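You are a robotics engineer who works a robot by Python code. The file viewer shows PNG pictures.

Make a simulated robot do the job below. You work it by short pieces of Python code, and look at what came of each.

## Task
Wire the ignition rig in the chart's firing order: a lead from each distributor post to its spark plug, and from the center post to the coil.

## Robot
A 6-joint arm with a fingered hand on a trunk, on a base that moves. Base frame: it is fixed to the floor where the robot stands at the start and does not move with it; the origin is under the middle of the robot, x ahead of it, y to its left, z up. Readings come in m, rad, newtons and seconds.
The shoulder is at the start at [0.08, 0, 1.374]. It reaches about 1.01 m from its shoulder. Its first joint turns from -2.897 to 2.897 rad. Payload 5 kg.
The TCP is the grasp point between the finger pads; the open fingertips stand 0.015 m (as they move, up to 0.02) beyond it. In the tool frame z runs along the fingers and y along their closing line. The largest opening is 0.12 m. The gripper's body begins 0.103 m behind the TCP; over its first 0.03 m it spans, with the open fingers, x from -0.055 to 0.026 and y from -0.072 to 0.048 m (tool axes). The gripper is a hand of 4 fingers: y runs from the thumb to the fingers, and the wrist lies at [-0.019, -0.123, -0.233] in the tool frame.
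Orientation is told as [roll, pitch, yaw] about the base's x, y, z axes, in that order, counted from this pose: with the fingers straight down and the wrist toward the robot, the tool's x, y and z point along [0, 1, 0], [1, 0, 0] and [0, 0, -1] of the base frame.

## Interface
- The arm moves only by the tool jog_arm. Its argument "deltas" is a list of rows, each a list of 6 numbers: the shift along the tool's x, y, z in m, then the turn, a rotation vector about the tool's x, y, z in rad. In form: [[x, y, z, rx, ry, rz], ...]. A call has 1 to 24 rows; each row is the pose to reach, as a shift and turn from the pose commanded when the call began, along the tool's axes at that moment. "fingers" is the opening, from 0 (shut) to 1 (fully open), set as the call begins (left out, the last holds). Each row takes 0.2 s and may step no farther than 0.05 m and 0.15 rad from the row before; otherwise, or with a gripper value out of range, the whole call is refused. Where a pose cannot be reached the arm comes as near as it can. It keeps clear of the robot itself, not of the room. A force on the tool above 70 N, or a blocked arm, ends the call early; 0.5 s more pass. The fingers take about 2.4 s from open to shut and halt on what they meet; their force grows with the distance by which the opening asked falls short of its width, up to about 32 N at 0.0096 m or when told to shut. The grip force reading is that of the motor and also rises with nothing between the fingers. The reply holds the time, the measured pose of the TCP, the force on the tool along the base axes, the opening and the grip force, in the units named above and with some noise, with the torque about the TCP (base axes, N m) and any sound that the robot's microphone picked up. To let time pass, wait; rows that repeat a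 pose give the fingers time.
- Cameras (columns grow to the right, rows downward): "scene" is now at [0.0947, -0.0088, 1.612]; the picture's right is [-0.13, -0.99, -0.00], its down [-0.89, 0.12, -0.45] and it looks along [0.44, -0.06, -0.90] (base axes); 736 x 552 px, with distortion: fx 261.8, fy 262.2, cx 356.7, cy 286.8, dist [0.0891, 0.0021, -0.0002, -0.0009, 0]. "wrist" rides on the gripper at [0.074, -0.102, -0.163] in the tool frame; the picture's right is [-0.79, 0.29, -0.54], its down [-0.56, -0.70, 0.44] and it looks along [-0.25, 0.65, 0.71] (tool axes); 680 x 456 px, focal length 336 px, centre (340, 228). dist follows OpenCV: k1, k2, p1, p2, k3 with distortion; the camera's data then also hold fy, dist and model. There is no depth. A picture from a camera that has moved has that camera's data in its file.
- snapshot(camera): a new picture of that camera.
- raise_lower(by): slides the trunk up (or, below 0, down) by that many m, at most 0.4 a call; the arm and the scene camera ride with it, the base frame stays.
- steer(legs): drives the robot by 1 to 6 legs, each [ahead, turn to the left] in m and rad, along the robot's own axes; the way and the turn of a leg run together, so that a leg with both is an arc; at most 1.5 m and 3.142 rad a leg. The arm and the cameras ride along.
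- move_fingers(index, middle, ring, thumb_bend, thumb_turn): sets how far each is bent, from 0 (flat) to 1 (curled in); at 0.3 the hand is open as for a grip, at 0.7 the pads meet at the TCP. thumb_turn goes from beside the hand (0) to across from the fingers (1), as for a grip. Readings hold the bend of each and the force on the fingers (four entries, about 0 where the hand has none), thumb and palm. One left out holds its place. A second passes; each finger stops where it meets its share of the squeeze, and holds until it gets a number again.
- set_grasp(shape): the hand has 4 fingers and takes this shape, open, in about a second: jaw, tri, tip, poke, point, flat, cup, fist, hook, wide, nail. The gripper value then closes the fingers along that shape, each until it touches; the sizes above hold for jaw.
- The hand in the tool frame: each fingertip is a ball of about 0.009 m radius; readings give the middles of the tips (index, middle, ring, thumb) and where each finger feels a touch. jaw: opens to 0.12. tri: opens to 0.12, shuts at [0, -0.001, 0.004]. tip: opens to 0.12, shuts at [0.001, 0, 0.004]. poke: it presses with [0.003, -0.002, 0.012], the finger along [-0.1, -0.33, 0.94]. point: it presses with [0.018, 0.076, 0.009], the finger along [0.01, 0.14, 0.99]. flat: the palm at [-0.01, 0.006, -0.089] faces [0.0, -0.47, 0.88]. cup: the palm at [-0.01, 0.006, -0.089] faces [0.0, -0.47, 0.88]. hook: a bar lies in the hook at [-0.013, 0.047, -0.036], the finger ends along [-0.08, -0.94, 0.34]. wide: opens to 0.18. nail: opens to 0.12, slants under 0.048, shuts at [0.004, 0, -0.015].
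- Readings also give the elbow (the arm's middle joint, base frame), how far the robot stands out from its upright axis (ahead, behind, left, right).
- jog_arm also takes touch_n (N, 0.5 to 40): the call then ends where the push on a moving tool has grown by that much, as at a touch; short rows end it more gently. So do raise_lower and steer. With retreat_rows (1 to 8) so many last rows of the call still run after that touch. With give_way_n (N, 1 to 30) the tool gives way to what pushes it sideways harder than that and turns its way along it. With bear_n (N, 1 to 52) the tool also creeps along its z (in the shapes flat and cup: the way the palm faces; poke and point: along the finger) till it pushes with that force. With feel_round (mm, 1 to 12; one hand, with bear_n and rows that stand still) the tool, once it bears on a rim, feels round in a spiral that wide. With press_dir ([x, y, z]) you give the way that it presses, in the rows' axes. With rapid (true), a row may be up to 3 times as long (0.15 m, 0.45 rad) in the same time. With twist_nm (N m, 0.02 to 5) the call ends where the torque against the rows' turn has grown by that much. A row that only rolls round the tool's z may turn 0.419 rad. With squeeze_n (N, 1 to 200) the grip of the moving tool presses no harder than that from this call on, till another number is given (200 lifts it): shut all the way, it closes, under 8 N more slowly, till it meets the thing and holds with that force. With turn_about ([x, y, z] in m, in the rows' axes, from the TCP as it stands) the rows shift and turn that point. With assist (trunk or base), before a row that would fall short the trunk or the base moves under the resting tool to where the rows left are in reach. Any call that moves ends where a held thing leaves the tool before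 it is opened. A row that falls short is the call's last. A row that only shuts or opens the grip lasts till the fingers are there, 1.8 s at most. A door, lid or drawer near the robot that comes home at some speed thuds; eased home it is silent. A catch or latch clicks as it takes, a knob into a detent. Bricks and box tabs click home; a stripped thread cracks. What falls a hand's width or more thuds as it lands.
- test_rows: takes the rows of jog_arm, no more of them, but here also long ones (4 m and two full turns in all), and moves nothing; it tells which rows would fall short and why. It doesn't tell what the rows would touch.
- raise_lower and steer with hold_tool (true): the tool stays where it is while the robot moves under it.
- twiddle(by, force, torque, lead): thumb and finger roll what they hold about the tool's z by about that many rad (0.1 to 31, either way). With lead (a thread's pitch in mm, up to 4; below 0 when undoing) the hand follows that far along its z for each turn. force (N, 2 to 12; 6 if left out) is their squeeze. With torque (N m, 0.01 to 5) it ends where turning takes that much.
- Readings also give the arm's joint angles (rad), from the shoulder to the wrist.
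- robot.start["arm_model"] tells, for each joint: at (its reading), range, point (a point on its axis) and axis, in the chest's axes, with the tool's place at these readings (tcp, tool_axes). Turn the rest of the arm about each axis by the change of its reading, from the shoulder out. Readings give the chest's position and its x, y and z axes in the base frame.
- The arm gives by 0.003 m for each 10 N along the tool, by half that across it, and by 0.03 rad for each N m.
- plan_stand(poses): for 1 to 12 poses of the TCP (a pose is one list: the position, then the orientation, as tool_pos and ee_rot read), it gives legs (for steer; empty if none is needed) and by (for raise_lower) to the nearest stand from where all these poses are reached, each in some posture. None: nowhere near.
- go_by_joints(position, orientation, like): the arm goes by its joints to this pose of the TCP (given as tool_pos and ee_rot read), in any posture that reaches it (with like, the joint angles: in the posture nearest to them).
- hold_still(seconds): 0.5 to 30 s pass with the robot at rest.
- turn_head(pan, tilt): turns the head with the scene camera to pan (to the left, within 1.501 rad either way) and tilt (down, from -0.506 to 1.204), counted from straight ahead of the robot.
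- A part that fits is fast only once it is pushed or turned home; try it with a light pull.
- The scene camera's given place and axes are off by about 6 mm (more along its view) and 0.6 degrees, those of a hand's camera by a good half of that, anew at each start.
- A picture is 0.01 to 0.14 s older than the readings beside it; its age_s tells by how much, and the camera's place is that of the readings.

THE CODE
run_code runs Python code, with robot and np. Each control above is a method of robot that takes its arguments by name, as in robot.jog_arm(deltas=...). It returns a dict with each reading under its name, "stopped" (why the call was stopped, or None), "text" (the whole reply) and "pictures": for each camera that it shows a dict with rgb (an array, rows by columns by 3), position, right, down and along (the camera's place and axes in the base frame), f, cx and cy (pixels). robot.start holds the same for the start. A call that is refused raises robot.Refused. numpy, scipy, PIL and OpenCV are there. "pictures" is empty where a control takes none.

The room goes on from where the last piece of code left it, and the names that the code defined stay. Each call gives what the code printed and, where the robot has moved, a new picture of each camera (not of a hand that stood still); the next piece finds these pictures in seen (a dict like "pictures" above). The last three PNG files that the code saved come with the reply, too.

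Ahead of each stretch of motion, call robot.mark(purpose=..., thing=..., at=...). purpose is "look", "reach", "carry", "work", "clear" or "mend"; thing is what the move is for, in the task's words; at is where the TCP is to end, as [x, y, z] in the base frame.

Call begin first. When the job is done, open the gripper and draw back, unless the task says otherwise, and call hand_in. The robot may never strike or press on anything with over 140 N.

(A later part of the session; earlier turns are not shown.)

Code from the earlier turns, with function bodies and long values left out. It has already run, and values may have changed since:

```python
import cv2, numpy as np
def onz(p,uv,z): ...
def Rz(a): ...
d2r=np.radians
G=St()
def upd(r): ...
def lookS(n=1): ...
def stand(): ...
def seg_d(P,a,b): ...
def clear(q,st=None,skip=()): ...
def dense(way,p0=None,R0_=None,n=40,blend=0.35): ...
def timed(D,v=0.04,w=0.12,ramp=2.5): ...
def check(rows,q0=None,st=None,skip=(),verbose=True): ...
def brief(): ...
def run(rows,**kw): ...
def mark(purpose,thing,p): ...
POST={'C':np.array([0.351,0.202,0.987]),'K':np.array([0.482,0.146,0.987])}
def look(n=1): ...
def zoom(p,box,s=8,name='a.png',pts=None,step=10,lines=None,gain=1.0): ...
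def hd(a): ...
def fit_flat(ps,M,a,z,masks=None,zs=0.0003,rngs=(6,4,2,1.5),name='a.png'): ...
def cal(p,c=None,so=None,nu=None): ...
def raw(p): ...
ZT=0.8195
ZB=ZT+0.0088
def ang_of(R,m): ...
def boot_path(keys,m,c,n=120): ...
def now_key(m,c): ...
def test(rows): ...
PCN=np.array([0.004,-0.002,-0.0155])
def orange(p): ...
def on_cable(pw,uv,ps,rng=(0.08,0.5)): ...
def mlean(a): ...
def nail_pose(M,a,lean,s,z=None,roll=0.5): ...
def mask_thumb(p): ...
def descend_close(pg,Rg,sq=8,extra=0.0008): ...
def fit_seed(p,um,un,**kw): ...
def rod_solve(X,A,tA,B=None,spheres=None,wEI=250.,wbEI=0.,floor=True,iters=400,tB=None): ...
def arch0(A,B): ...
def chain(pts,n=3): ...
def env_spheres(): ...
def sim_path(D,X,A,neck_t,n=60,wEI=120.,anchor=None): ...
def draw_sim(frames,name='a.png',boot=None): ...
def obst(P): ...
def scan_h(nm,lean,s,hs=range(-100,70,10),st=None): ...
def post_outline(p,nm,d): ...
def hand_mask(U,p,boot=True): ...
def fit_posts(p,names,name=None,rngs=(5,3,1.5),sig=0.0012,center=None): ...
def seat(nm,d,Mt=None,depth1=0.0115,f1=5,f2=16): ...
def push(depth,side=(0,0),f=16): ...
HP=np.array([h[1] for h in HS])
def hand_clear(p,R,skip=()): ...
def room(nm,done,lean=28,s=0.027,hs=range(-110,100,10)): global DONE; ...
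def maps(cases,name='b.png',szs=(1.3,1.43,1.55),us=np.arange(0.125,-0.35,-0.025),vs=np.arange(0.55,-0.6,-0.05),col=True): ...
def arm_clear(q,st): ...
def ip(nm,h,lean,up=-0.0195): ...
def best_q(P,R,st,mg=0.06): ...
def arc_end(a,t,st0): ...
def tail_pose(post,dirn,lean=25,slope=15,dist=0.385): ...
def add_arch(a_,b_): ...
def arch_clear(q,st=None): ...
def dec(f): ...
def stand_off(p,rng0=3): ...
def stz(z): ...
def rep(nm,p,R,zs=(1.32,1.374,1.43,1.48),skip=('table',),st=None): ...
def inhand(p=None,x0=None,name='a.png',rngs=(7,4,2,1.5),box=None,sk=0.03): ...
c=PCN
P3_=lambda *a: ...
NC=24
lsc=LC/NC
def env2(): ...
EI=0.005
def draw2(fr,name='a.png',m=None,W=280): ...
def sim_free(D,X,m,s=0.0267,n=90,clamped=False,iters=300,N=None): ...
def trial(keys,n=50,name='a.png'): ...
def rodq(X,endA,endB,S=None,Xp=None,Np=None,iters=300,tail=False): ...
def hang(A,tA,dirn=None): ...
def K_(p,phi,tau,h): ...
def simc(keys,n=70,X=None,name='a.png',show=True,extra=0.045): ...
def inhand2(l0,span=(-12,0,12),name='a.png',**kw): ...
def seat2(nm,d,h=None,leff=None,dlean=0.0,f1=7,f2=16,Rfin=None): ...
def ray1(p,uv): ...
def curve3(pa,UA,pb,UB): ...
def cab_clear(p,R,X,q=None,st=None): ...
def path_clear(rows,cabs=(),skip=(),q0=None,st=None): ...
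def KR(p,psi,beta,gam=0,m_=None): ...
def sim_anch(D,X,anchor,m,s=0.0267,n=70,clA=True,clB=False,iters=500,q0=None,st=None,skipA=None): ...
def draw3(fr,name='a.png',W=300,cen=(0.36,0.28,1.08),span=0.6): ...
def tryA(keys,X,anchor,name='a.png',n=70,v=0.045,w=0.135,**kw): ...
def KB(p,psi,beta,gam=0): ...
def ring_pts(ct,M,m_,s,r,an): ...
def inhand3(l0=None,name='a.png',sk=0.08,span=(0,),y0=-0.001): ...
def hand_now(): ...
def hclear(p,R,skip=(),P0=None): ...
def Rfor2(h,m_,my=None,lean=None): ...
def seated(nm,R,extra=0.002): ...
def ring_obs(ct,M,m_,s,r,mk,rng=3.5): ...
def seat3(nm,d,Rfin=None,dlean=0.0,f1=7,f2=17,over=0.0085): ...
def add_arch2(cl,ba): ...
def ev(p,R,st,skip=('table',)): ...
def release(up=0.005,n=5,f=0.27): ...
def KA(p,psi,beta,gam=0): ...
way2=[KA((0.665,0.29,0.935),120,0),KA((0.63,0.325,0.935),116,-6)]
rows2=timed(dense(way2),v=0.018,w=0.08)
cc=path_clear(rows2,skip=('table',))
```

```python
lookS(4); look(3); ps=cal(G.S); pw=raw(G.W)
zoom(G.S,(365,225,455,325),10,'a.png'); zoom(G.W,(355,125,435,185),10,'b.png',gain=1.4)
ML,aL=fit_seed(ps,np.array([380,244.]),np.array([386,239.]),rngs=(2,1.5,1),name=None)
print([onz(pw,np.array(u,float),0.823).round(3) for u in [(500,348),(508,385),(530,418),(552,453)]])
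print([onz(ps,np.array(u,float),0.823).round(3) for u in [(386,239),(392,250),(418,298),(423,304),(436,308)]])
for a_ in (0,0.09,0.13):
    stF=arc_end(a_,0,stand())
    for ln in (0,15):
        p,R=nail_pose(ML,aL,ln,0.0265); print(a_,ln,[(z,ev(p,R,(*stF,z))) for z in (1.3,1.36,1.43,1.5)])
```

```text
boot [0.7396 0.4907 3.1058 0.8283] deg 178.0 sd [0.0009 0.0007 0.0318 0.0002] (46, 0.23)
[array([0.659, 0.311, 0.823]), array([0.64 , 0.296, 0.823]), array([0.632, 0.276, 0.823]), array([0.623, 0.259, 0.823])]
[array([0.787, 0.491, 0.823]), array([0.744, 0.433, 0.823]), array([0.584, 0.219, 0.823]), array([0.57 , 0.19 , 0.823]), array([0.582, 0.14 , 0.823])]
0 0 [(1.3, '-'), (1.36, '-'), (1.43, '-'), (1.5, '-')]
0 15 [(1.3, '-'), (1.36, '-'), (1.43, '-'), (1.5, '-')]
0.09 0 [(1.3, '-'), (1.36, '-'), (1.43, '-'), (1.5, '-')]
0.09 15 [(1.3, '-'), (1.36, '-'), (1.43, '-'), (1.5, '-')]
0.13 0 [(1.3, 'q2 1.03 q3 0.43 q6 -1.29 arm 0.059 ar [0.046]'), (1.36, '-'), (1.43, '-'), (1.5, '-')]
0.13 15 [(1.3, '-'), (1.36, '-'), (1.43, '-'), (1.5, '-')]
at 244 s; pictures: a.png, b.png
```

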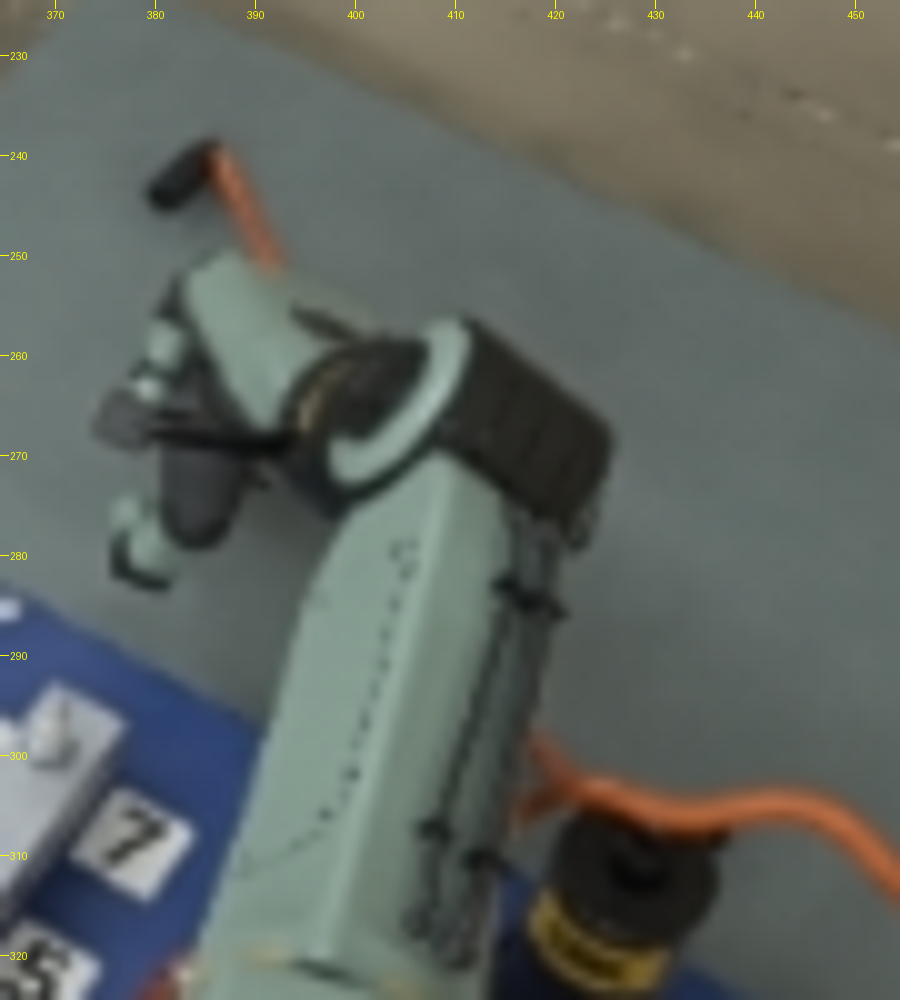

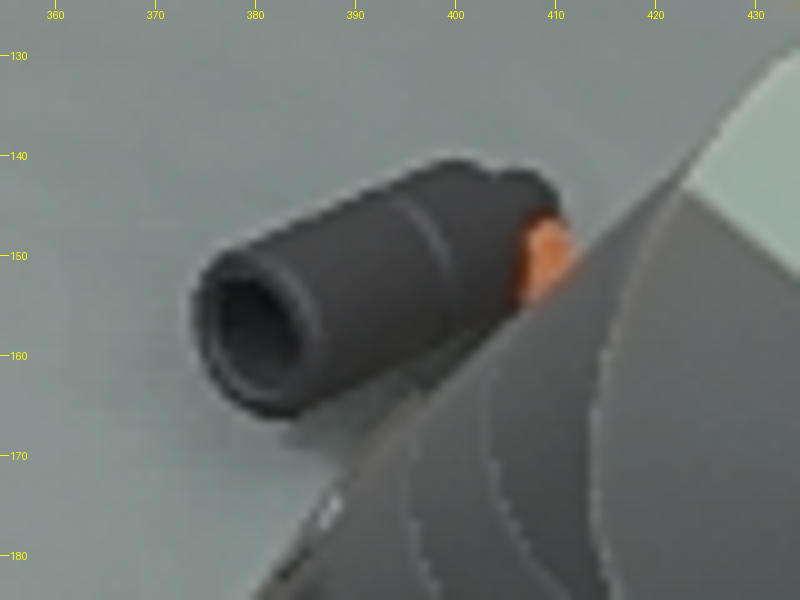

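```python
NR=np.array([0.571,0.183,ZB])
def ev2(p,R,st,skip=('table',)):
    q=best_q(p,R,st,0.03)
    if q is None: return '-'
    return 'q2 %.2f q3 %.2f q6 %.2f q7 %.2f c %s ar %s'%(q[1],q[2],q[4],q[5],clear(q,st,skip),list(arch_clear(q,st).values()))
for a_ in (0,0.05,0.09):
    stF=arc_end(a_,0,stand()); print('drive',a_)
    for hd_ in (-40,-55):
        p,R=nail_pose(NR+hd(d2r(hd_))*0.0425,d2r(hd_),20,0.0265)
        for z in (1.38,1.43,1.5): print('   R',hd_,z,ev2(p,R,(*stF,z)))
    for z in (1.33,1.38,1.43): print('   D3',z,ev2(*ip('D3',-62,18,-0.025),(*stF,z),('D3',)))
    for z in (1.38,1.43,1.5): print('   tail',z,ev2(*nail_pose(np.array([0.65,0.45,ZB]),d2r(125),20,0.0265),(*stF,z)))
```

```text
drive 0
   R -40 1.38 q2 0.70 q3 0.79 q6 -1.89 q7 2.67 c (-0.003, 'fore', 'D4') ar [0.008]
   R -40 1.43 q2 0.80 q3 0.45 q6 -1.69 q7 2.80 c (0.004, 'ring', 'coil') ar [0.035]
   R -40 1.5 -
   R -55 1.38 q2 0.90 q3 0.40 q6 -1.84 q7 2.97 c (0.009, 'ring', 'board') ar [0.021]
   R -55 1.43 -
   R -55 1.5 -
   D3 1.33 q2 -0.09 q3 2.24 q6 -1.54 q7 -0.42 c (0.003, 'thumb', 'D1') ar [0.032]
   D3 1.38 q2 -0.14 q3 2.14 q6 -1.49 q7 -0.27 c (0.003, 'thumb', 'D1') ar [0.032]
   D3 1.43 q2 -0.17 q3 2.01 q6 -1.45 q7 -0.12 c (0.003, 'thumb', 'D1') ar [0.032]
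   tail 1.38 q2 0.81 q3 0.57 q6 -0.93 q7 -0.48 c (0.012, 'fore', 'D4') ar [-0.007]
   tail 1.43 -
   tail 1.5 -
drive 0.05
   R -40 1.38 -
   R -40 1.43 q2 0.55 q3 0.92 q6 -1.87 q7 2.67 c (0.002, 'fore', 'D4') ar [0.012]
   R -40 1.5 q2 0.69 q3 0.42 q6 -1.57 q7 2.86 c (0.004, 'ring', 'coil') ar [0.057]
   R -55 1.38 -
   R -55 1.43 q2 0.68 q3 0.67 q6 -1.89 q7 2.93 c (0.009, 'ring', 'board') ar [0.015]
   R -55 1.5 -
   D3 1.33 -
   D3 1.38 -
   D3 1.43 -
   tail 1.38 q2 0.60 q3 0.98 q6 -1.10 q7 -0.38 c (-0.028, 'fore', 'D4') ar [-0.018]
   tail 1.43 q2 0.64 q3 0.76 q6 -0.94 q7 -0.50 c (0.011, 'fore', 'D4') ar [-0.004]
   tail 1.5 -
drive 0.09
   R -40 1.38 -
   R -40 1.43 q2 0.42 q3 1.13 q6 -1.93 q7 2.61 c (-0.009, 'fore', 'D4') ar [0.009]
   R -40 1.5 q2 0.48 q3 0.82 q6 -1.72 q7 2.75 c (0.004, 'ring', 'coil') ar [0.032]
   R -55 1.38 -
   R -55 1.43 -
   R -55 1.5 -
   D3 1.33 -
   D3 1.38 -
   D3 1.43 -
   tail 1.38 q2 0.47 q3 1.19 q6 -1.18 q7 -0.35 c (-0.04, 'fore', 'D4') ar [-0.021]
   tail 1.43 q2 0.49 q3 1.01 q6 -1.05 q7 -0.44 c (-0.012, 'fore', 'D4') ar [-0.009]
   tail 1.5 q2 0.58 q3 0.63 q6 -0.82 q7 -0.65 c (0.047, 'fore', 'D4') ar [0.025]
at 244 s; pictures: none, as the robot has not moved
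```

```python
pg,Rg=nail_pose(NR+hd(d2r(-40))*0.0425,d2r(-40),14,0.0265,roll=1.5)
m=mlean(d2r(14)); k0=now_key(m,c); pcg=pg+Rg@PCN
keys=[k0,KB((0.60,0.37,0.94),85,0),KB((0.605,0.27,0.98),25,0),KB(pcg+[0.005,0.005,0.15],-30,0),KB(pcg+[0,0,0.14],-40,0)]
rows=timed(boot_path(keys,m,c),v=0.04,w=0.14); cc=path_clear(rows)
if cc and len(rows)<=24 and test(rows):
    r=run(rows); look(2); lookS(1); zoom(G.W,(200,256,450,456),5,'a.png',gain=1.3)
```

```text
rows 23 clear (0.014, 'fore', 'D4', 0) joint margin 0.03 max step 0.21 end q [ 0.17  0.73  0.82 -0.55 -1.98  2.57]
   P6D4 hand [0.0768, 'flange'] 1 arm 0.001 0
every row is in reach
t 249.2 p [0.5784 0.1729 0.9534] F [ 0.1 -0.5 -0.5] w 0.0339 grip 0.0 stop None {}
at 249 s; pictures: scene, wrist, a.png
```

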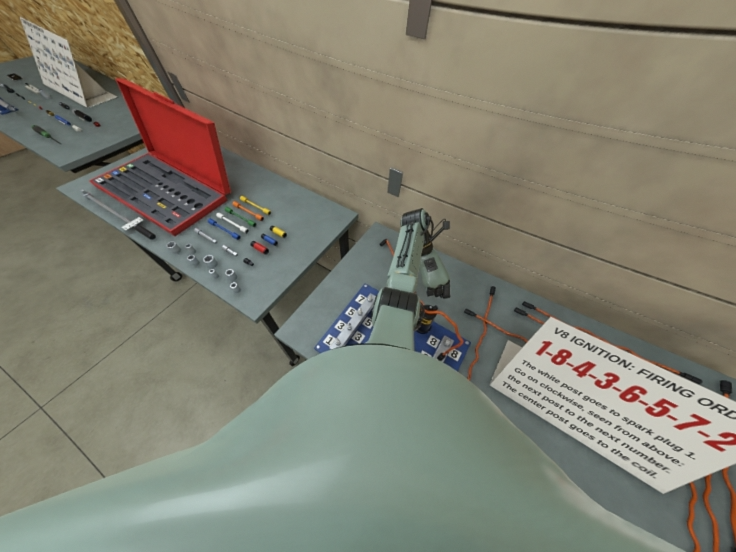

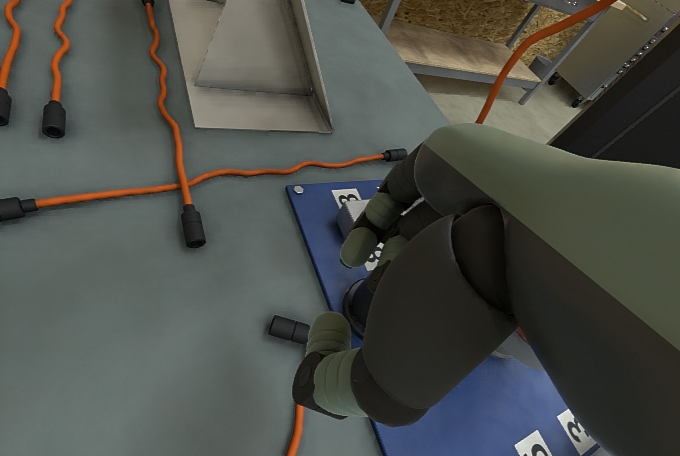

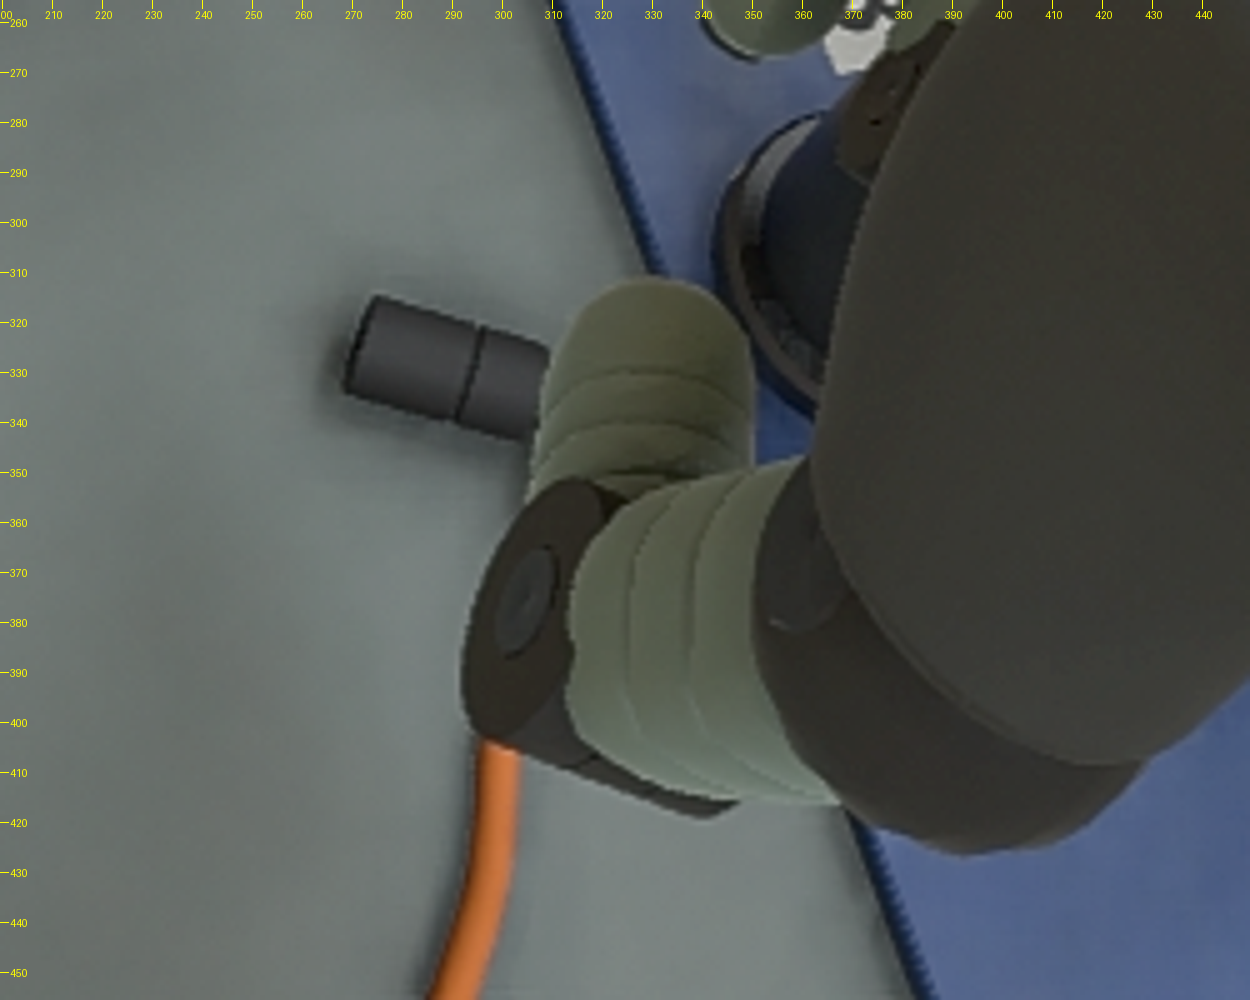

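```python
pw=raw(G.W); Wa=pw
MR,aR=fit_seed(pw,np.array([271,324.]),np.array([316,336.]),masks=[mask_thumb(G.W)],name='a.png')
Cb=np.array([onz(pw,np.array(u,float),0.823) for u in [(299,405),(298,425),(290,454)]]); NRn=MR-hd(aR)*0.0425
print(MR,np.degrees(aR),NRn,Cb.round(3),np.degrees(np.arctan2(*(Cb[0]-NRn)[[1,0]])))
for ln in (10,15,20):
  for da in (0,-10):
    p,R=nail_pose(MR,aR,ln,0.0255,roll=1.5); R2=Rz(d2r(da))@R; p=p+R@PCN-R2@PCN; R=R2
    print(ln,da,ev2(p,R,stz(1.43)),hclear(p,R,skip=('table',)))
    th=p+R@G.tips[3]; print('   thumb to cable',seg_d(th[None]*[1,1,0],NRn*[1,1,0],Cb[0]*[1,1,0]).round(4))
```

```text
boot [ 0.586   0.1424 -0.5475  0.8283] deg -31.4 sd [0.0001 0.0002 0.008  0.0002] (39, 0.22)
[0.586  0.1424 0.8283] -31.371048275476603 [0.5497 0.1646 0.8283] [[0.58  0.212 0.823]
 [0.585 0.226 0.823]
 [0.597 0.242 0.823]] 57.662516711341055
10 0 q2 0.62 q3 0.83 q6 -1.82 q7 2.44 c (-0.023, 'palm', 'coil') ar [-0.0] [(-0.0226, 'palm', 'coil'), (-0.0036, 'palm', 'K')]
   thumb to cable [0.0143]
10 -10 q2 0.72 q3 0.65 q6 -1.82 q7 2.62 c (-0.019, 'ring', 'coil') ar [0.002] [(-0.0192, 'ring', 'coil'), (-0.0002, 'ring', 'K')]
   thumb to cable [0.0186]
15 0 q2 0.58 q3 0.88 q6 -1.80 q7 2.49 c (-0.026, 'ring', 'coil') ar [0.003] [(-0.0255, 'ring', 'coil'), (-0.0065, 'ring', 'K')]
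   thumb to cable [0.0143]
15 -10 q2 0.68 q3 0.70 q6 -1.81 q7 2.68 c (-0.021, 'ring', 'coil') ar [0.004] [(-0.0208, 'ring', 'coil'), (-0.0018, 'ring', 'K')]
   thumb to cable [0.0186]
20 0 q2 0.55 q3 0.92 q6 -1.77 q7 2.55 c (-0.029, 'ring', 'coil') ar [0.005] [(-0.0294, 'ring', 'coil'), (-0.0104, 'ring', 'K')]
   thumb to cable [0.0143]
20 -10 q2 0.65 q3 0.74 q6 -1.80 q7 2.73 c (-0.021, 'ring', 'coil') ar [0.009] [(-0.0209, 'ring', 'coil'), (-0.0019, 'ring', 'K')]
   thumb to cable [0.0187]
at 249 s; pictures: a.png
```

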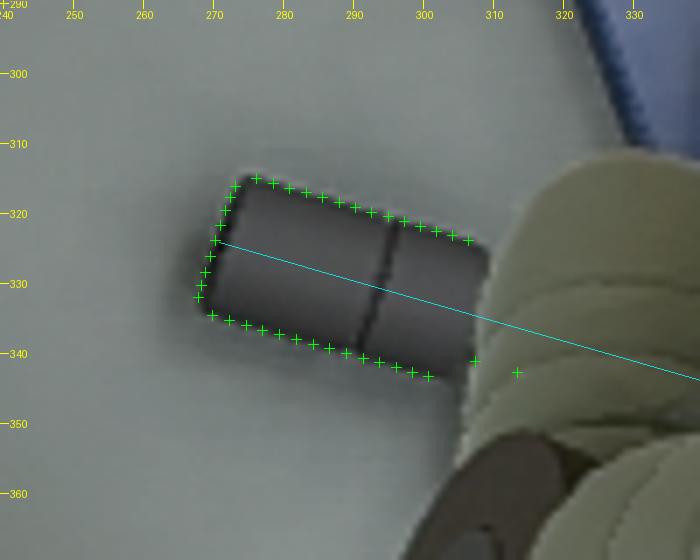

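```python
for a_ in (0,0.07):
  stF=arc_end(a_,0,stand()); print('drive',a_)
  for ln in (-5,-12,-20):
    for roll,da in ((1.5,0),(1.5,-12),(-6,-8)):
        p,R=nail_pose(MR,aR,ln,0.0255,roll=roll); R2=Rz(d2r(da))@R; p=p+R@PCN-R2@PCN; R=R2
        o=[]
        for z in (1.33,1.38,1.43,1.48):
            q=best_q(p,R,(*stF,z),0.02); o.append('-' if q is None else 'q3 %.2f q6 %.2f arm %.3f'%(q[2],q[4],arm_clear(q,(*stF,z))))
        print(ln,roll,da,hclear(p,R,skip=('table',))[0],((p+G.tips[[0,3]]@R.T)[:,2]-ZT).round(4),o)
```

```text
drive 0
-5 1.5 0 (-0.0072, 'palm', 'coil') [0.0091 0.0117] ['-', '-', 'q3 0.48 q6 -1.80 arm 0.052', '-']
-5 1.5 -12 (-0.0073, 'ring', 'coil') [0.0091 0.0117] ['-', '-', '-', '-']
-5 -6 -8 (-0.0005, 'ring', 'coil') [0.0128 0.0084] ['-', '-', '-', '-']
-12 1.5 0 (0.0023, 'palm', 'coil') [0.0093 0.0119] ['-', 'q3 0.59 q6 -1.98 arm 0.032', '-', '-']
-12 1.5 -12 (0.0003, 'ring', 'coil') [0.0093 0.0119] ['-', 'q3 0.36 q6 -1.92 arm 0.052', '-', '-']
-12 -6 -8 (0.0043, 'ring', 'coil') [0.013  0.0087] ['-', '-', '-', '-']
-20 1.5 0 (0.0083, 'ring', 'coil') [0.0095 0.0122] ['-', '-', '-', '-']
-20 1.5 -12 (0.0049, 'ring', 'coil') [0.0095 0.0122] ['-', '-', '-', '-']
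-20 -6 -8 (0.009, 'ring', 'coil') [0.0132 0.009 ] ['-', '-', '-', '-']
drive 0.07
-5 1.5 0 (-0.0072, 'palm', 'coil') [0.0091 0.0117] ['-', '-', '-', 'q3 0.83 q6 -1.86 arm 0.040']
-5 1.5 -12 (-0.0073, 'ring', 'coil') [0.0091 0.0117] ['-', '-', '-', 'q3 0.69 q6 -1.87 arm 0.051']
-5 -6 -8 (-0.0005, 'ring', 'coil') [0.0128 0.0084] ['-', '-', '-', '-']
-12 1.5 0 (0.0023, 'palm', 'coil') [0.0093 0.0119] ['-', '-', '-', 'q3 0.66 q6 -1.85 arm 0.054']
-12 1.5 -12 (0.0003, 'ring', 'coil') [0.0093 0.0119] ['-', '-', '-', 'q3 0.50 q6 -1.83 arm 0.062']
-12 -6 -8 (0.0043, 'ring', 'coil') [0.013  0.0087] ['-', '-', '-', '-']
-20 1.5 0 (0.0083, 'ring', 'coil') [0.0095 0.0122] ['-', '-', '-', '-']
-20 1.5 -12 (0.0049, 'ring', 'coil') [0.0095 0.0122] ['-', '-', '-', '-']
-20 -6 -8 (0.009, 'ring', 'coil') [0.0132 0.009 ] ['-', '-', '-', '-']
at 249 s; pictures: none, as the robot has not moved
```

```python
for s_,ln in ((0.013,-3),(0.011,-3),(0.011,0),(0.009,2)):
    p,R=nail_pose(MR,aR,ln,s_,roll=1.0)
    print(s_,ln,hclear(p,R,skip=('table',)),[ev2(p,R,stz(z)) for z in (1.39,1.41,1.43)])
for dd in (0.04,0.055):
    M2=MR+hd(aR)*dd
    for s_ in (0.011,0.0265):
        p,R=nail_pose(M2,aR,20,s_,roll=1.0); print(dd,s_,hclear(p,R,skip=('table',))[0],[ev2(p,R,stz(z)) for z in (1.39,1.41)])
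```

```text
0.013 -3 [(0.0016, 'palm', 'coil'), (0.0206, 'palm', 'K')] ["q2 0.77 q3 0.69 q6 -1.93 q7 2.27 c (0.001, 'palm', 'coil') ar [-0.013]", "q2 0.80 q3 0.57 q6 -1.85 q7 2.31 c (0.001, 'palm', 'coil') ar [-0.002]", "q2 0.87 q3 0.36 q6 -1.72 q7 2.37 c (0.001, 'palm', 'coil') ar [0.023]"]
0.011 -3 [(0.0034, 'palm', 'coil'), (0.0224, 'palm', 'K')] ["q2 0.78 q3 0.68 q6 -1.92 q7 2.27 c (0.003, 'palm', 'coil') ar [-0.014]", "q2 0.81 q3 0.55 q6 -1.84 q7 2.31 c (0.003, 'palm', 'coil') ar [-0.002]", '-']
0.011 0 [(-0.0005, 'palm', 'coil'), (0.0185, 'palm', 'K')] ["q2 0.74 q3 0.75 q6 -1.93 q7 2.29 c (-0.001, 'palm', 'coil') ar [-0.018]", "q2 0.76 q3 0.64 q6 -1.85 q7 2.33 c (-0.001, 'palm', 'coil') ar [-0.006]", "q2 0.81 q3 0.49 q6 -1.76 q7 2.38 c (-0.001, 'palm', 'coil') ar [0.011]"]
0.009 2 [(-0.0013, 'palm', 'coil'), (0.0177, 'palm', 'K')] ["q2 0.72 q3 0.78 q6 -1.92 q7 2.31 c (-0.001, 'palm', 'coil') ar [-0.02]", "q2 0.75 q3 0.68 q6 -1.85 q7 2.34 c (-0.001, 'palm', 'coil') ar [-0.01]", "q2 0.78 q3 0.54 q6 -1.76 q7 2.39 c (-0.001, 'palm', 'coil') ar [0.006]"]
0.04 0.011 (0.0127, 'palm', 'coil') ["q2 0.66 q3 0.84 q6 -1.76 q7 2.48 c (-0.022, 'fore', 'D4') ar [-0.02]", "q2 0.68 q3 0.74 q6 -1.70 q7 2.52 c (-0.007, 'fore', 'D4') ar [-0.014]"]
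0.04 0.0265 (-0.0014, 'palm', 'coil') ["q2 0.62 q3 0.91 q6 -1.80 q7 2.47 c (-0.027, 'fore', 'D4') ar [-0.012]", "q2 0.63 q3 0.82 q6 -1.74 q7 2.52 c (-0.014, 'fore', 'D4') ar [-0.009]"]
0.055 0.011 (0.0269, 'palm', 'coil') ["q2 0.70 q3 0.75 q6 -1.72 q7 2.49 c (-0.013, 'fore', 'D4') ar [-0.024]", "q2 0.73 q3 0.64 q6 -1.65 q7 2.54 c (0.005, 'fore', 'D4') ar [-0.013]"]
0.055 0.0265 (0.0123, 'palm', 'coil') ["q2 0.66 q3 0.84 q6 -1.76 q7 2.48 c (-0.023, 'fore', 'D4') ar [-0.02]", "q2 0.68 q3 0.74 q6 -1.70 q7 2.52 c (-0.007, 'fore', 'D4') ar [-0.014]"]
at 249 s; pictures: none, as the robot has not moved
```

```python
for a_ in (0.05,0.065):
    stF=arc_end(a_,0,stand()); print('drive',a_,stand()[3])
    zs=(1.44,1.47,1.50)
    p,R=nail_pose(MR,aR,-7,0.012,roll=1.0); print(' mouth',hclear(p,R,skip=('table',))[0],[ev2(p,R,(*stF,z)) for z in zs])
    p,R=nail_pose(MR+hd(aR)*0.055,aR,22,0.0265,roll=1.0); print(' regrip',[ev2(p,R,(*stF,z)) for z in zs])
    for h in (-68,-74): print(' D3',h,[ev2(*ip('D3',h,22,-0.025),(*stF,z),('D3',)) for z in zs])
    print(' tail',[ev2(*nail_pose(np.array([0.65,0.45,ZB]),d2r(125),20,0.0265),(*stF,z)) for z in zs])
    print(' P3',[ev2(*ip('P3',-68,20,-0.025),(*stF,z),('P3',)) for z in zs])
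```

```text
drive 0.05 1.4977
 mouth (0.008, 'palm', 'coil') ["q2 0.66 q3 0.76 q6 -1.91 q7 2.23 c (0.008, 'palm', 'coil') ar [-0.012]", "q2 0.71 q3 0.56 q6 -1.78 q7 2.28 c (0.008, 'palm', 'coil') ar [0.015]", '-']
 regrip ["q2 0.50 q3 0.96 q6 -1.71 q7 2.51 c (-0.017, 'fore', 'D4') ar [-0.01]", "q2 0.53 q3 0.81 q6 -1.62 q7 2.58 c (0.005, 'fore', 'D4') ar [-0.001]", "q2 0.59 q3 0.61 q6 -1.51 q7 2.67 c (0.01, 'palm', 'coil') ar [0.018]"]
 D3 -68 ['-', '-', '-']
 D3 -74 ["q2 -0.17 q3 2.02 q6 -1.69 q7 -0.02 c (0.0, 'thumb', 'D2') ar [0.033]", "q2 -0.18 q3 1.94 q6 -1.67 q7 0.06 c (0.0, 'thumb', 'D2') ar [0.033]", "q2 -0.18 q3 1.86 q6 -1.64 q7 0.15 c (0.0, 'thumb', 'D2') ar [0.033]"]
 tail ["q2 0.65 q3 0.70 q6 -0.91 q7 -0.53 c (0.02, 'fore', 'D4') ar [0.001]", "q2 0.74 q3 0.44 q6 -0.77 q7 -0.68 c (0.055, 'fore', 'D4') ar [0.031]", '-']
 P3 ["q2 -0.00 q3 1.61 q6 -1.86 q7 0.26 c (0.01, 'thumb', 'P1') ar [0.191]", "q2 0.01 q3 1.51 q6 -1.84 q7 0.35 c (0.01, 'thumb', 'P1') ar [0.191]", "q2 0.02 q3 1.40 q6 -1.81 q7 0.44 c (0.01, 'thumb', 'P1') ar [0.191]"]
drive 0.065 1.4977
 mouth (0.008, 'palm', 'coil') ["q2 0.60 q3 0.87 q6 -1.96 q7 2.20 c (0.008, 'palm', 'coil') ar [-0.017]", "q2 0.64 q3 0.71 q6 -1.84 q7 2.25 c (0.008, 'palm', 'coil') ar [0.002]", "q2 0.72 q3 0.45 q6 -1.68 q7 2.32 c (0.008, 'palm', 'coil') ar [0.041]"]
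 regrip ["q2 0.45 q3 1.04 q6 -1.73 q7 2.48 c (-0.023, 'fore', 'D4') ar [-0.012]", "q2 0.48 q3 0.91 q6 -1.65 q7 2.55 c (-0.002, 'fore', 'D4') ar [-0.004]", "q2 0.52 q3 0.74 q6 -1.55 q7 2.63 c (0.01, 'palm', 'coil') ar [0.01]"]
 D3 -68 ['-', '-', '-']
 D3 -74 ['-', '-', '-']
 tail ["q2 0.59 q3 0.82 q6 -0.96 q7 -0.49 c (0.01, 'fore', 'D4') ar [-0.004]", "q2 0.64 q3 0.63 q6 -0.85 q7 -0.60 c (0.036, 'fore', 'D4') ar [0.014]", '-']
 P3 ["q2 -0.03 q3 1.64 q6 -1.89 q7 0.27 c (0.01, 'thumb', 'P1') ar [0.191]", "q2 -0.02 q3 1.54 q6 -1.87 q7 0.36 c (0.01, 'thumb', 'P1') ar [0.191]", "q2 -0.00 q3 1.43 q6 -1.84 q7 0.45 c (0.01, 'thumb', 'P1') ar [0.191]"]
at 249 s; pictures: none, as the robot has not moved
```

```python
pg,Rg=nail_pose(MR,aR,-6,0.012,roll=1.0)
mark('mend','second lead',pg)
upd(robot.steer(legs=[[0.05,0]])); brief(); upd(robot.raise_lower(by=-0.025)); brief(); look(1); print(stand())
rows=timed(dense([(pg+[0.008,0,0.075],Rg),(pg+[0.004,0,0.045],Rg)]),v=0.025,w=0.1,ramp=1.5); cc=path_clear(rows)
if cc and test(rows):
    r=run(rows,fingers=0.25); look(2); MR,aR=fit_flat([raw(G.W)],MR,aR,0.8286,[mask_thumb(G.W)],zs=0.0004)
```

```text
t 250.8 p [0.6229 0.1978 0.955 ] F [-0.7  0.7  0. ] w 0.0339 grip 0.0 stop None {}
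t 251.7 p [0.6234 0.1974 0.9291] F [ 0.7 -0.9 -0.4] w 0.0339 grip 0.1 stop None {}
(np.float64(-0.030424740476741076), np.float64(0.09584521462714221), np.float64(0.4984011054742868), np.float64(1.4731))
row 2 of 7 unreachable [0.5998 0.1724 0.9086] last q [ 0.2109  0.6913  0.8811 -0.5133 -2.0035  2.4405]
at 252 s; pictures: scene, wrist
```

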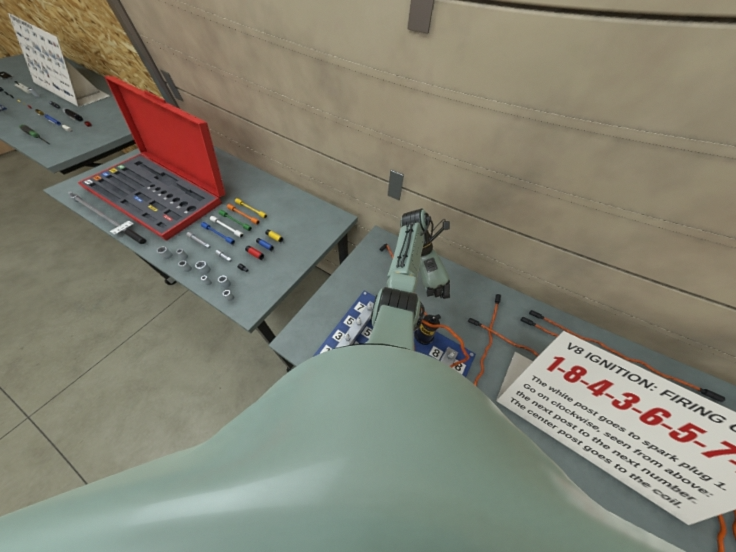

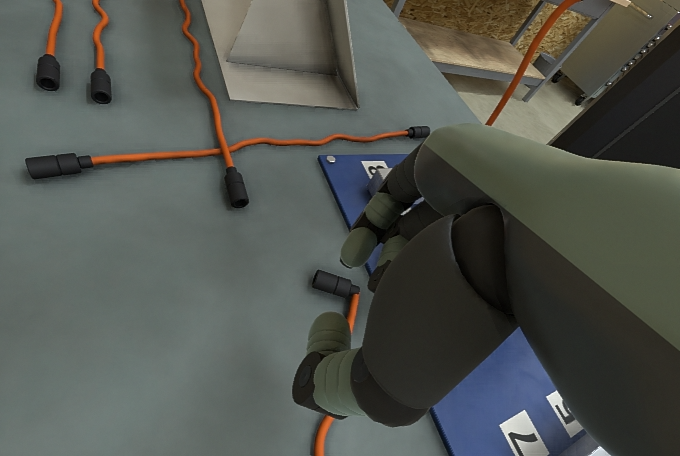

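```python
look(2); Wb=raw(G.W); Wlead=Wb
MR,aR=fit_flat([Wb,Wa],MR,aR,0.8286,[mask_thumb(G.W),mask_thumb(Wa)],zs=0.0004)
pg,Rg=nail_pose(MR,aR,-6,0.012,roll=1.0)
pm,Rm=nail_pose(MR+[0.025,0.015,0],aR,5,0.012,roll=1.0)
rows=timed(dense([(pm+[0,0,0.06],Rm),(pg+[0.004,0,0.028],Rg)]),v=0.025,w=0.1,ramp=1.5); cc=path_clear(rows)
if cc and test(rows):
    r=run(rows,fingers=0.25); look(2); MR,aR=fit_flat([raw(G.W)],MR,aR,0.8286,[mask_thumb(G.W)],zs=0.0004)
```

```text
boot [ 0.5887  0.1448 -0.5446  0.8374] deg -31.2 sd [0.0002 0.0002 0.0061 0.0005] (78, 0.41)
rows 7 clear (0.013, 'palm', 'coil', 6) joint margin 0.08 max step 0.08 end q [ 0.31  0.69  0.69 -0.41 -1.87  2.25]
   P6D4 hand [0.1448, 'palm'] 2 arm 0.017 6
every row is in reach
t 253.6 p [0.5758 0.1516 0.8415] F [ 0.9 -0.  -1.1] w 0.0295 grip 0.1 stop None {}
boot [ 0.5846  0.1424 -0.5366  0.8292] deg -30.7 sd [0.0006 0.0003 0.0093 0.0009] (30, 0.27)
at 254 s; pictures: scene, wrist, a.png
```

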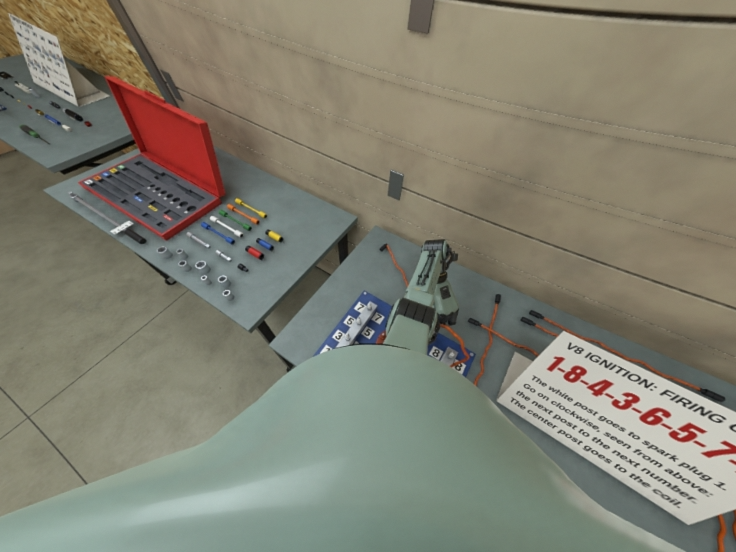

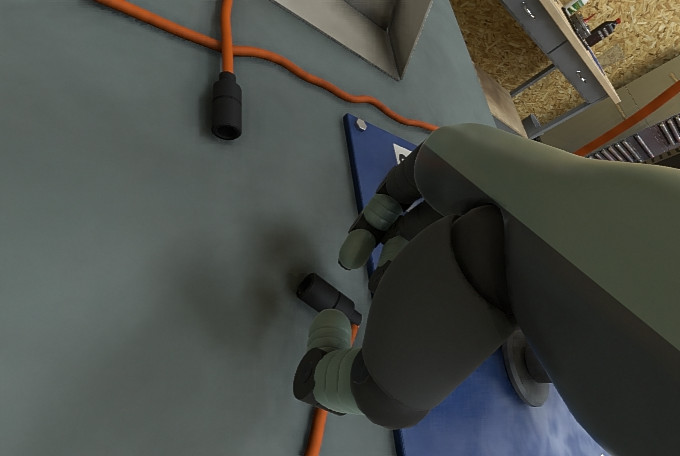

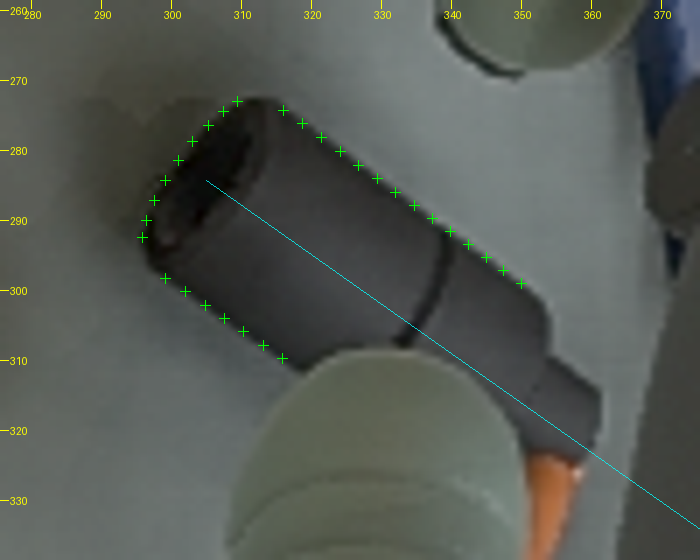

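```python
pg,Rg=nail_pose(MR,aR,-6,0.012,roll=1.0)
ok=descend_close(pg,Rg,sq=7)
if ok and G.r['grasp_force']>1.5:
    look(1); p0=G.p.copy(); pc0=p0+G.R@PCN
    M2=MR+hd(aR)*0.06; p2,R2=nail_pose(M2,aR,6,0.012,roll=1.0); p2[2]+=pc0[2]-(p2+R2@PCN)[2]+0.001
    rows=timed(dense([(p0+hd(aR)*0.02+[0,0,0.003],G.R),(p2,R2)]),v=0.012,w=0.06,ramp=1.5); cc=check(rows,skip=('table',))
    if cc and test(rows):
        r=run(rows); r=run([(G.p,G.R)]*3,fingers=0.24); look(2)
        M2,a2=fit_flat([raw(G.W)],M2,aR,0.8286,[mask_thumb(G.W)],zs=0.0006)
```

```text
t 256.2 p [0.5689 0.1472 0.8159] F [-0.3  0.1  1.5] w 0.0296 grip 0.1 stop stopped in row 11: the force on the tool changed by as much as was asked; the commanded pose now lies on the row's line, as far along as the tool got {'touch': [[0.0076, 0.0184, -0.0044], None, None, None]}
tips over table [0.0102 0.0127] [1.6, 0.0, 0.1, 0.1, 0.0, 0.0]
t 258.4 p [0.5692 0.1485 0.816 ] F [ 0.1 -0.5  1.8] w 0.0111 grip 7.1 stop None {'touch': [[0.0066, 0.0074, -0.0132], None, None, [0.0027, -0.01, -0.0161]]}
ff [7.4, 0.1, 0.0, 0.0, 5.7, 0.1] tips over table [0.0105 0.0137]
rows 7 clear (0.009, 'palm', 'coil', 0) joint margin 0.33 max step 0.10 end q [ 0.32  0.8   0.36 -0.52 -1.55  2.44]
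every row is in reach
t 260.1 p [0.6233 0.1156 0.8145] F [-0.1  1.  -0.2] w 0.0106 grip 7.3 stop None {'touch': [[0.0048, 0.0059, -0.0151], None, None, [0.0029, -0.0103, -0.0159]]}
t 261.8 p [0.6232 0.1156 0.8143] F [-0.1 -0.2  0.1] w 0.0301 grip 0.1 stop None {}
boot [ 0.6363  0.1127 -0.5014  0.8286] deg -28.7 sd [0.0003 0.0003 0.0175 0.0006] (16, 0.15)
at 262 s; pictures: scene, wrist, a.png
```

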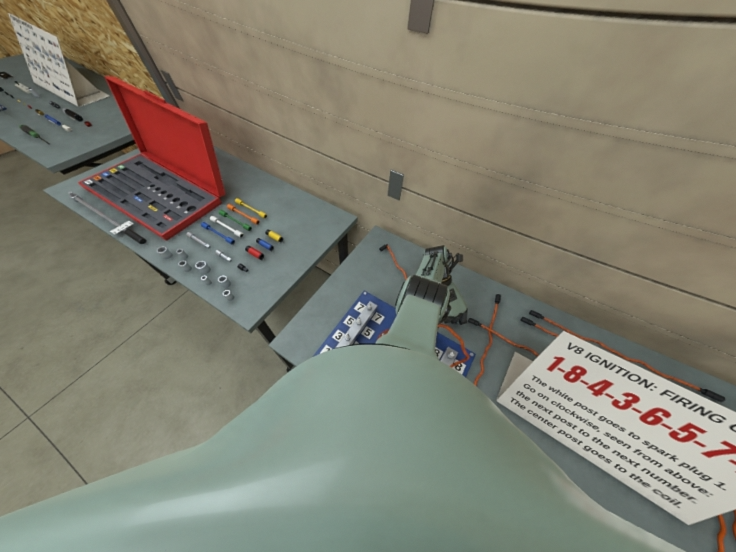

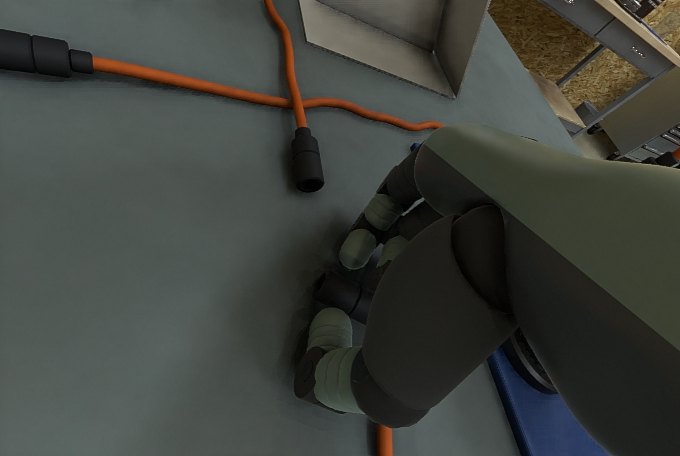

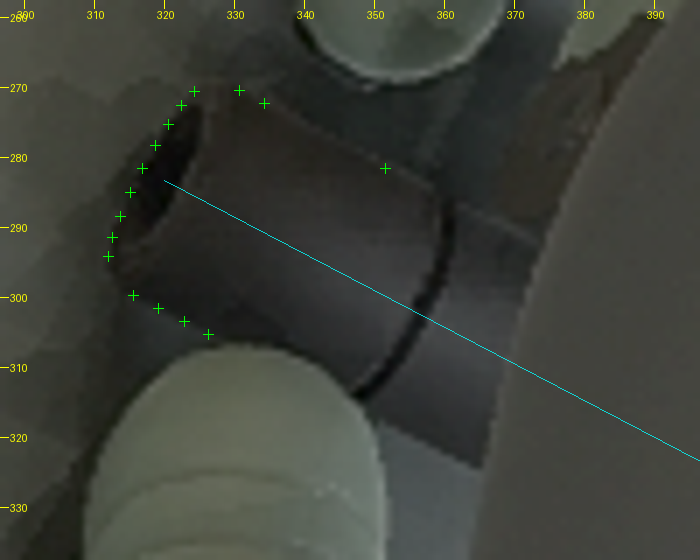

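```python
pg,Rg=nail_pose(M2,a2,25,0.0262,roll=1.2)
print(ev2(pg,Rg,stand()),hclear(pg,Rg,skip=('table',)))
def touch_close(pg,Rg,sq=8,extra=0.0008):
    rows=timed(dense([(pg+[0,0,0.005],Rg)]),v=0.008,w=0.07,ramp=1.0)
    rows+=[(pg+[0,0,0.005-0.0013*k],Rg) for k in range(1,7)]
    r=run(rows,touch_n=2.5); tw=G.p+G.tips[[0,3]]@G.R.T; print('tips over table',(tw[:,2]-ZT).round(4))
    if tw[:,2].mean()-ZT>0.0145: print('stopped high'); return False
    r=run([(G.p-[0,0,extra],G.R)]*5,fingers=0.0,squeeze_n=sq); print('ff',r['finger forces']); return True
if clear(best_q(pg,Rg,stand()),skip=('table',))[0]>-0.004:
    touch_close(pg,Rg); look(3); G.ih=np.array([d2r(25),0,0.0262,0,0]); inhand3(25)
```

```text
q2 0.50 q3 0.85 q6 -1.57 q7 2.58 c (-0.0, 'fore', 'D4') ar [0.001] [(0.0106, 'palm', 'coil'), (0.0276, 'ring', 'board')]
t 264.6 p [0.6171 0.1216 0.815 ] F [0.2 0.2 1. ] w 0.0286 grip 0.0 stop stopped in row 12: the force on the tool changed by as much as was asked; the commanded pose now lies on the row's line, as far along as the tool got {'touch': [[-0.0028, 0.017, -0.0066], None, None, None]}
tips over table [0.01   0.0116]
t 266.4 p [0.6149 0.1214 0.8137] F [ 0.2 -0.5  1.8] w 0.012 grip 4.0 stop None {'touch': [[0.0036, 0.0089, -0.0131], None, None, [0.0029, -0.0097, -0.0174]]}
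ff [4.4, 0.1, 0.1, 0.0, 3.3, 0.0]
in hand: lean 28.2 m_y -0.1 s 0.0251 off -0.0021 y 0.0002 r 0.0088 rings 0.0200 0.0330 sd [2.  1.2] n 29 [13, 0] rms 0.51 M [ 0.0269 -0.0047 -0.0058]
at 266 s; pictures: scene, wrist, a.png
```

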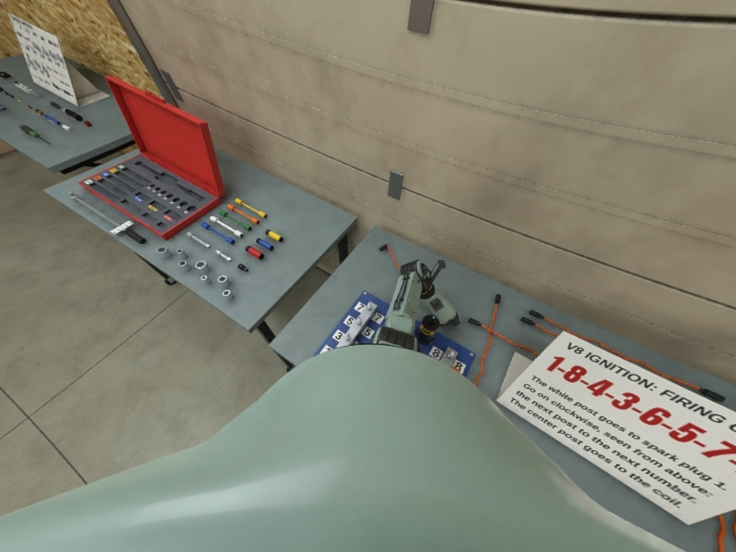

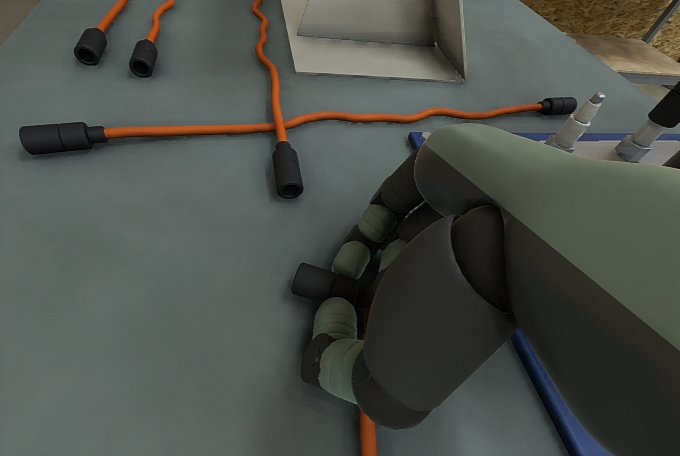

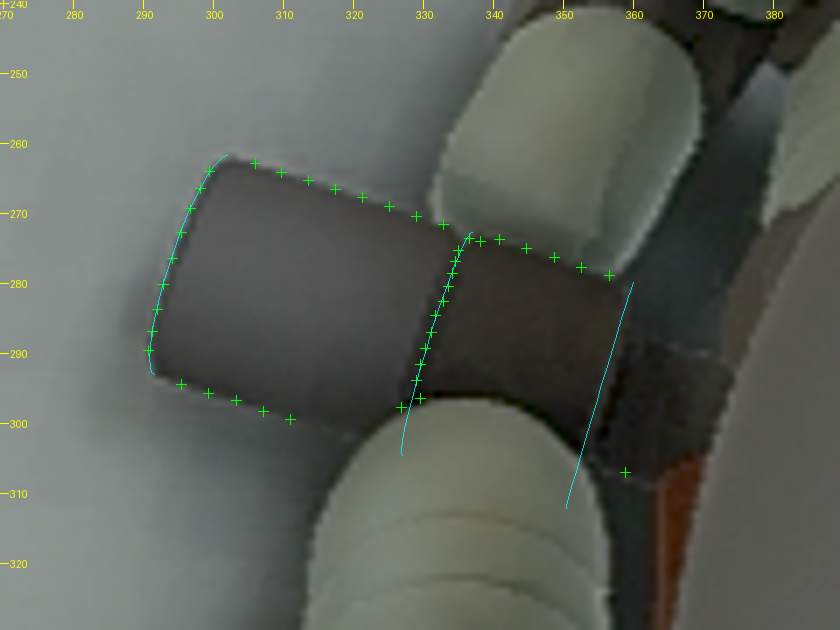

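```python
m=mlean(d2r(27)); k0=now_key(m,c); print(np.degrees(k0[1:])); lookS(2); ps=cal(G.S)
ML,aL=fit_seed(ps,np.array([381,251.]),np.array([386,245.]),rngs=(3,2,1.5,1),name='b.png')
A=G.p+G.R@(PCN-m*0.0165); Bn=ML-hd(aL)*0.0425; print(np.linalg.norm(A-Bn))
X0=np.r_[np.linspace(A,Bn,NC+1),[(Bn+ML)/2,ML]]
top=POST['D3']+[0,0,0.026]
kD=[k0,KB(k0[0]+[0.003,0.005,0.03],-27,0),KB((0.60,0.19,0.97),0,-4),KB((0.56,0.25,1.08),50,8),KB((0.49,0.28,1.12),90,40),KB((0.415,0.265,1.10),106,75),KB(top+[0,0,0.045],109,90),KB(top+[0,0,0.025],109,90)]
D=boot_path(kD,m,c,n=400); rowsD=timed(D,v=0.045,w=0.14); cc=path_clear(rowsD,skip=('table',))
if cc: print(np.array(cc['qs'])[:,[1,4]].T.round(2))
o_=sim_free(D+[(D[-1][0]-[0,0,z],D[-1][1]) for z in np.linspace(0,0.045,30)],X0,m,n=70,iters=500)
for o in o_[::6]+[o_[-1]]:
    X=o[0]; d=X[-1]-X[NC]
    print((o[2]+o[3]@PCN).round(3),'neck',X[NC].round(3),'boot hd %.0f'%np.degrees(np.arctan2(d[1],d[0])),'dir',(o[3].T@(X[1]-X[0])/lsc).round(2),'mom %.1f'%(o[4]/EI))
draw2([o_[i] for i in (14,28,42,56,69)])
```

```text
[-28.6222   2.0996  -1.3971]
boot [0.739  0.4933 2.9222 0.8283] deg 167.4 sd [0.0008 0.0007 0.0306 0.0002] (46, 0.17)
0.39539043227062654
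rows 27 clear (0.002, 'fore', 'D4', 0) joint margin 0.02 max step 0.23 end q [-0.48 -0.2   2.14 -1.21 -1.66 -0.07]
   P6D4 hand [0.0292, 'idx'] 26 arm 0.003 0
[[ 0.49  0.45  0.37  0.3   0.24  0.2   0.17  0.15  0.15  0.15  0.16  0.18  0.19  0.22  0.24  0.25  0.26  0.25  0.23  0.2   0.15  0.09  0.03 -0.06 -0.15 -0.19
  -0.2 ]
 [-1.59 -1.64 -1.68 -1.66 -1.64 -1.61 -1.59 -1.58 -1.59 -1.61 -1.64 -1.68 -1.73 -1.78 -1.83 -1.88 -1.91 -1.93 -1.93 -1.91 -1.88 -1.83 -1.78 -1.74 -1.7  -1.67
  -1.66]]
[0.614 0.125 0.83 ] neck [0.779 0.481 0.825] boot hd 162 dir [-0.07 -0.99  0.09] mom -0.3
[0.616 0.137 0.881] neck [0.779 0.482 0.825] boot hd 166 dir [-0.14 -0.91  0.39] mom -0.5
[0.61  0.161 0.926] neck [0.78  0.482 0.825] boot hd 166 dir [-0.07 -0.77  0.64] mom -0.7
[0.601 0.188 0.966] neck [0.779 0.481 0.825] boot hd 161 dir [-0.02 -0.61  0.79] mom -0.8
[0.59  0.211 1.01 ] neck [0.775 0.474 0.825] boot hd 141 dir [ 0.09 -0.42  0.91] mom -0.9
[0.576 0.234 1.053] neck [0.757 0.466 0.825] boot hd 85 dir [ 0.2  -0.18  0.97] mom -1.0
[0.55  0.257 1.09 ] neck [0.73  0.453 0.827] boot hd 48 dir [0.32 0.1  0.95] mom -1.1
[0.512 0.277 1.116] neck [0.702 0.428 0.828] boot hd 42 dir [0.4  0.33 0.86] mom -1.1
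[0.462 0.277 1.116] neck [0.666 0.399 0.828] boot hd 40 dir [0.43 0.39 0.82] mom -2.5
[0.413 0.264 1.099] neck [0.637 0.371 0.827] boot hd 44 dir [0.44 0.4  0.81] mom -4.2
[0.378 0.242 1.067] neck [0.622 0.353 0.825] boot hd 49 dir [0.44 0.41 0.81] mom -5.2
[0.375 0.24  1.016] neck [0.624 0.352 0.825] boot hd 56 dir [0.44 0.38 0.82] mom -3.3
[0.375 0.24  0.991] neck [0.627 0.352 0.825] boot hd 61 dir [0.43 0.37 0.82] mom -2.3
at 266 s; pictures: b.png, a.png
```

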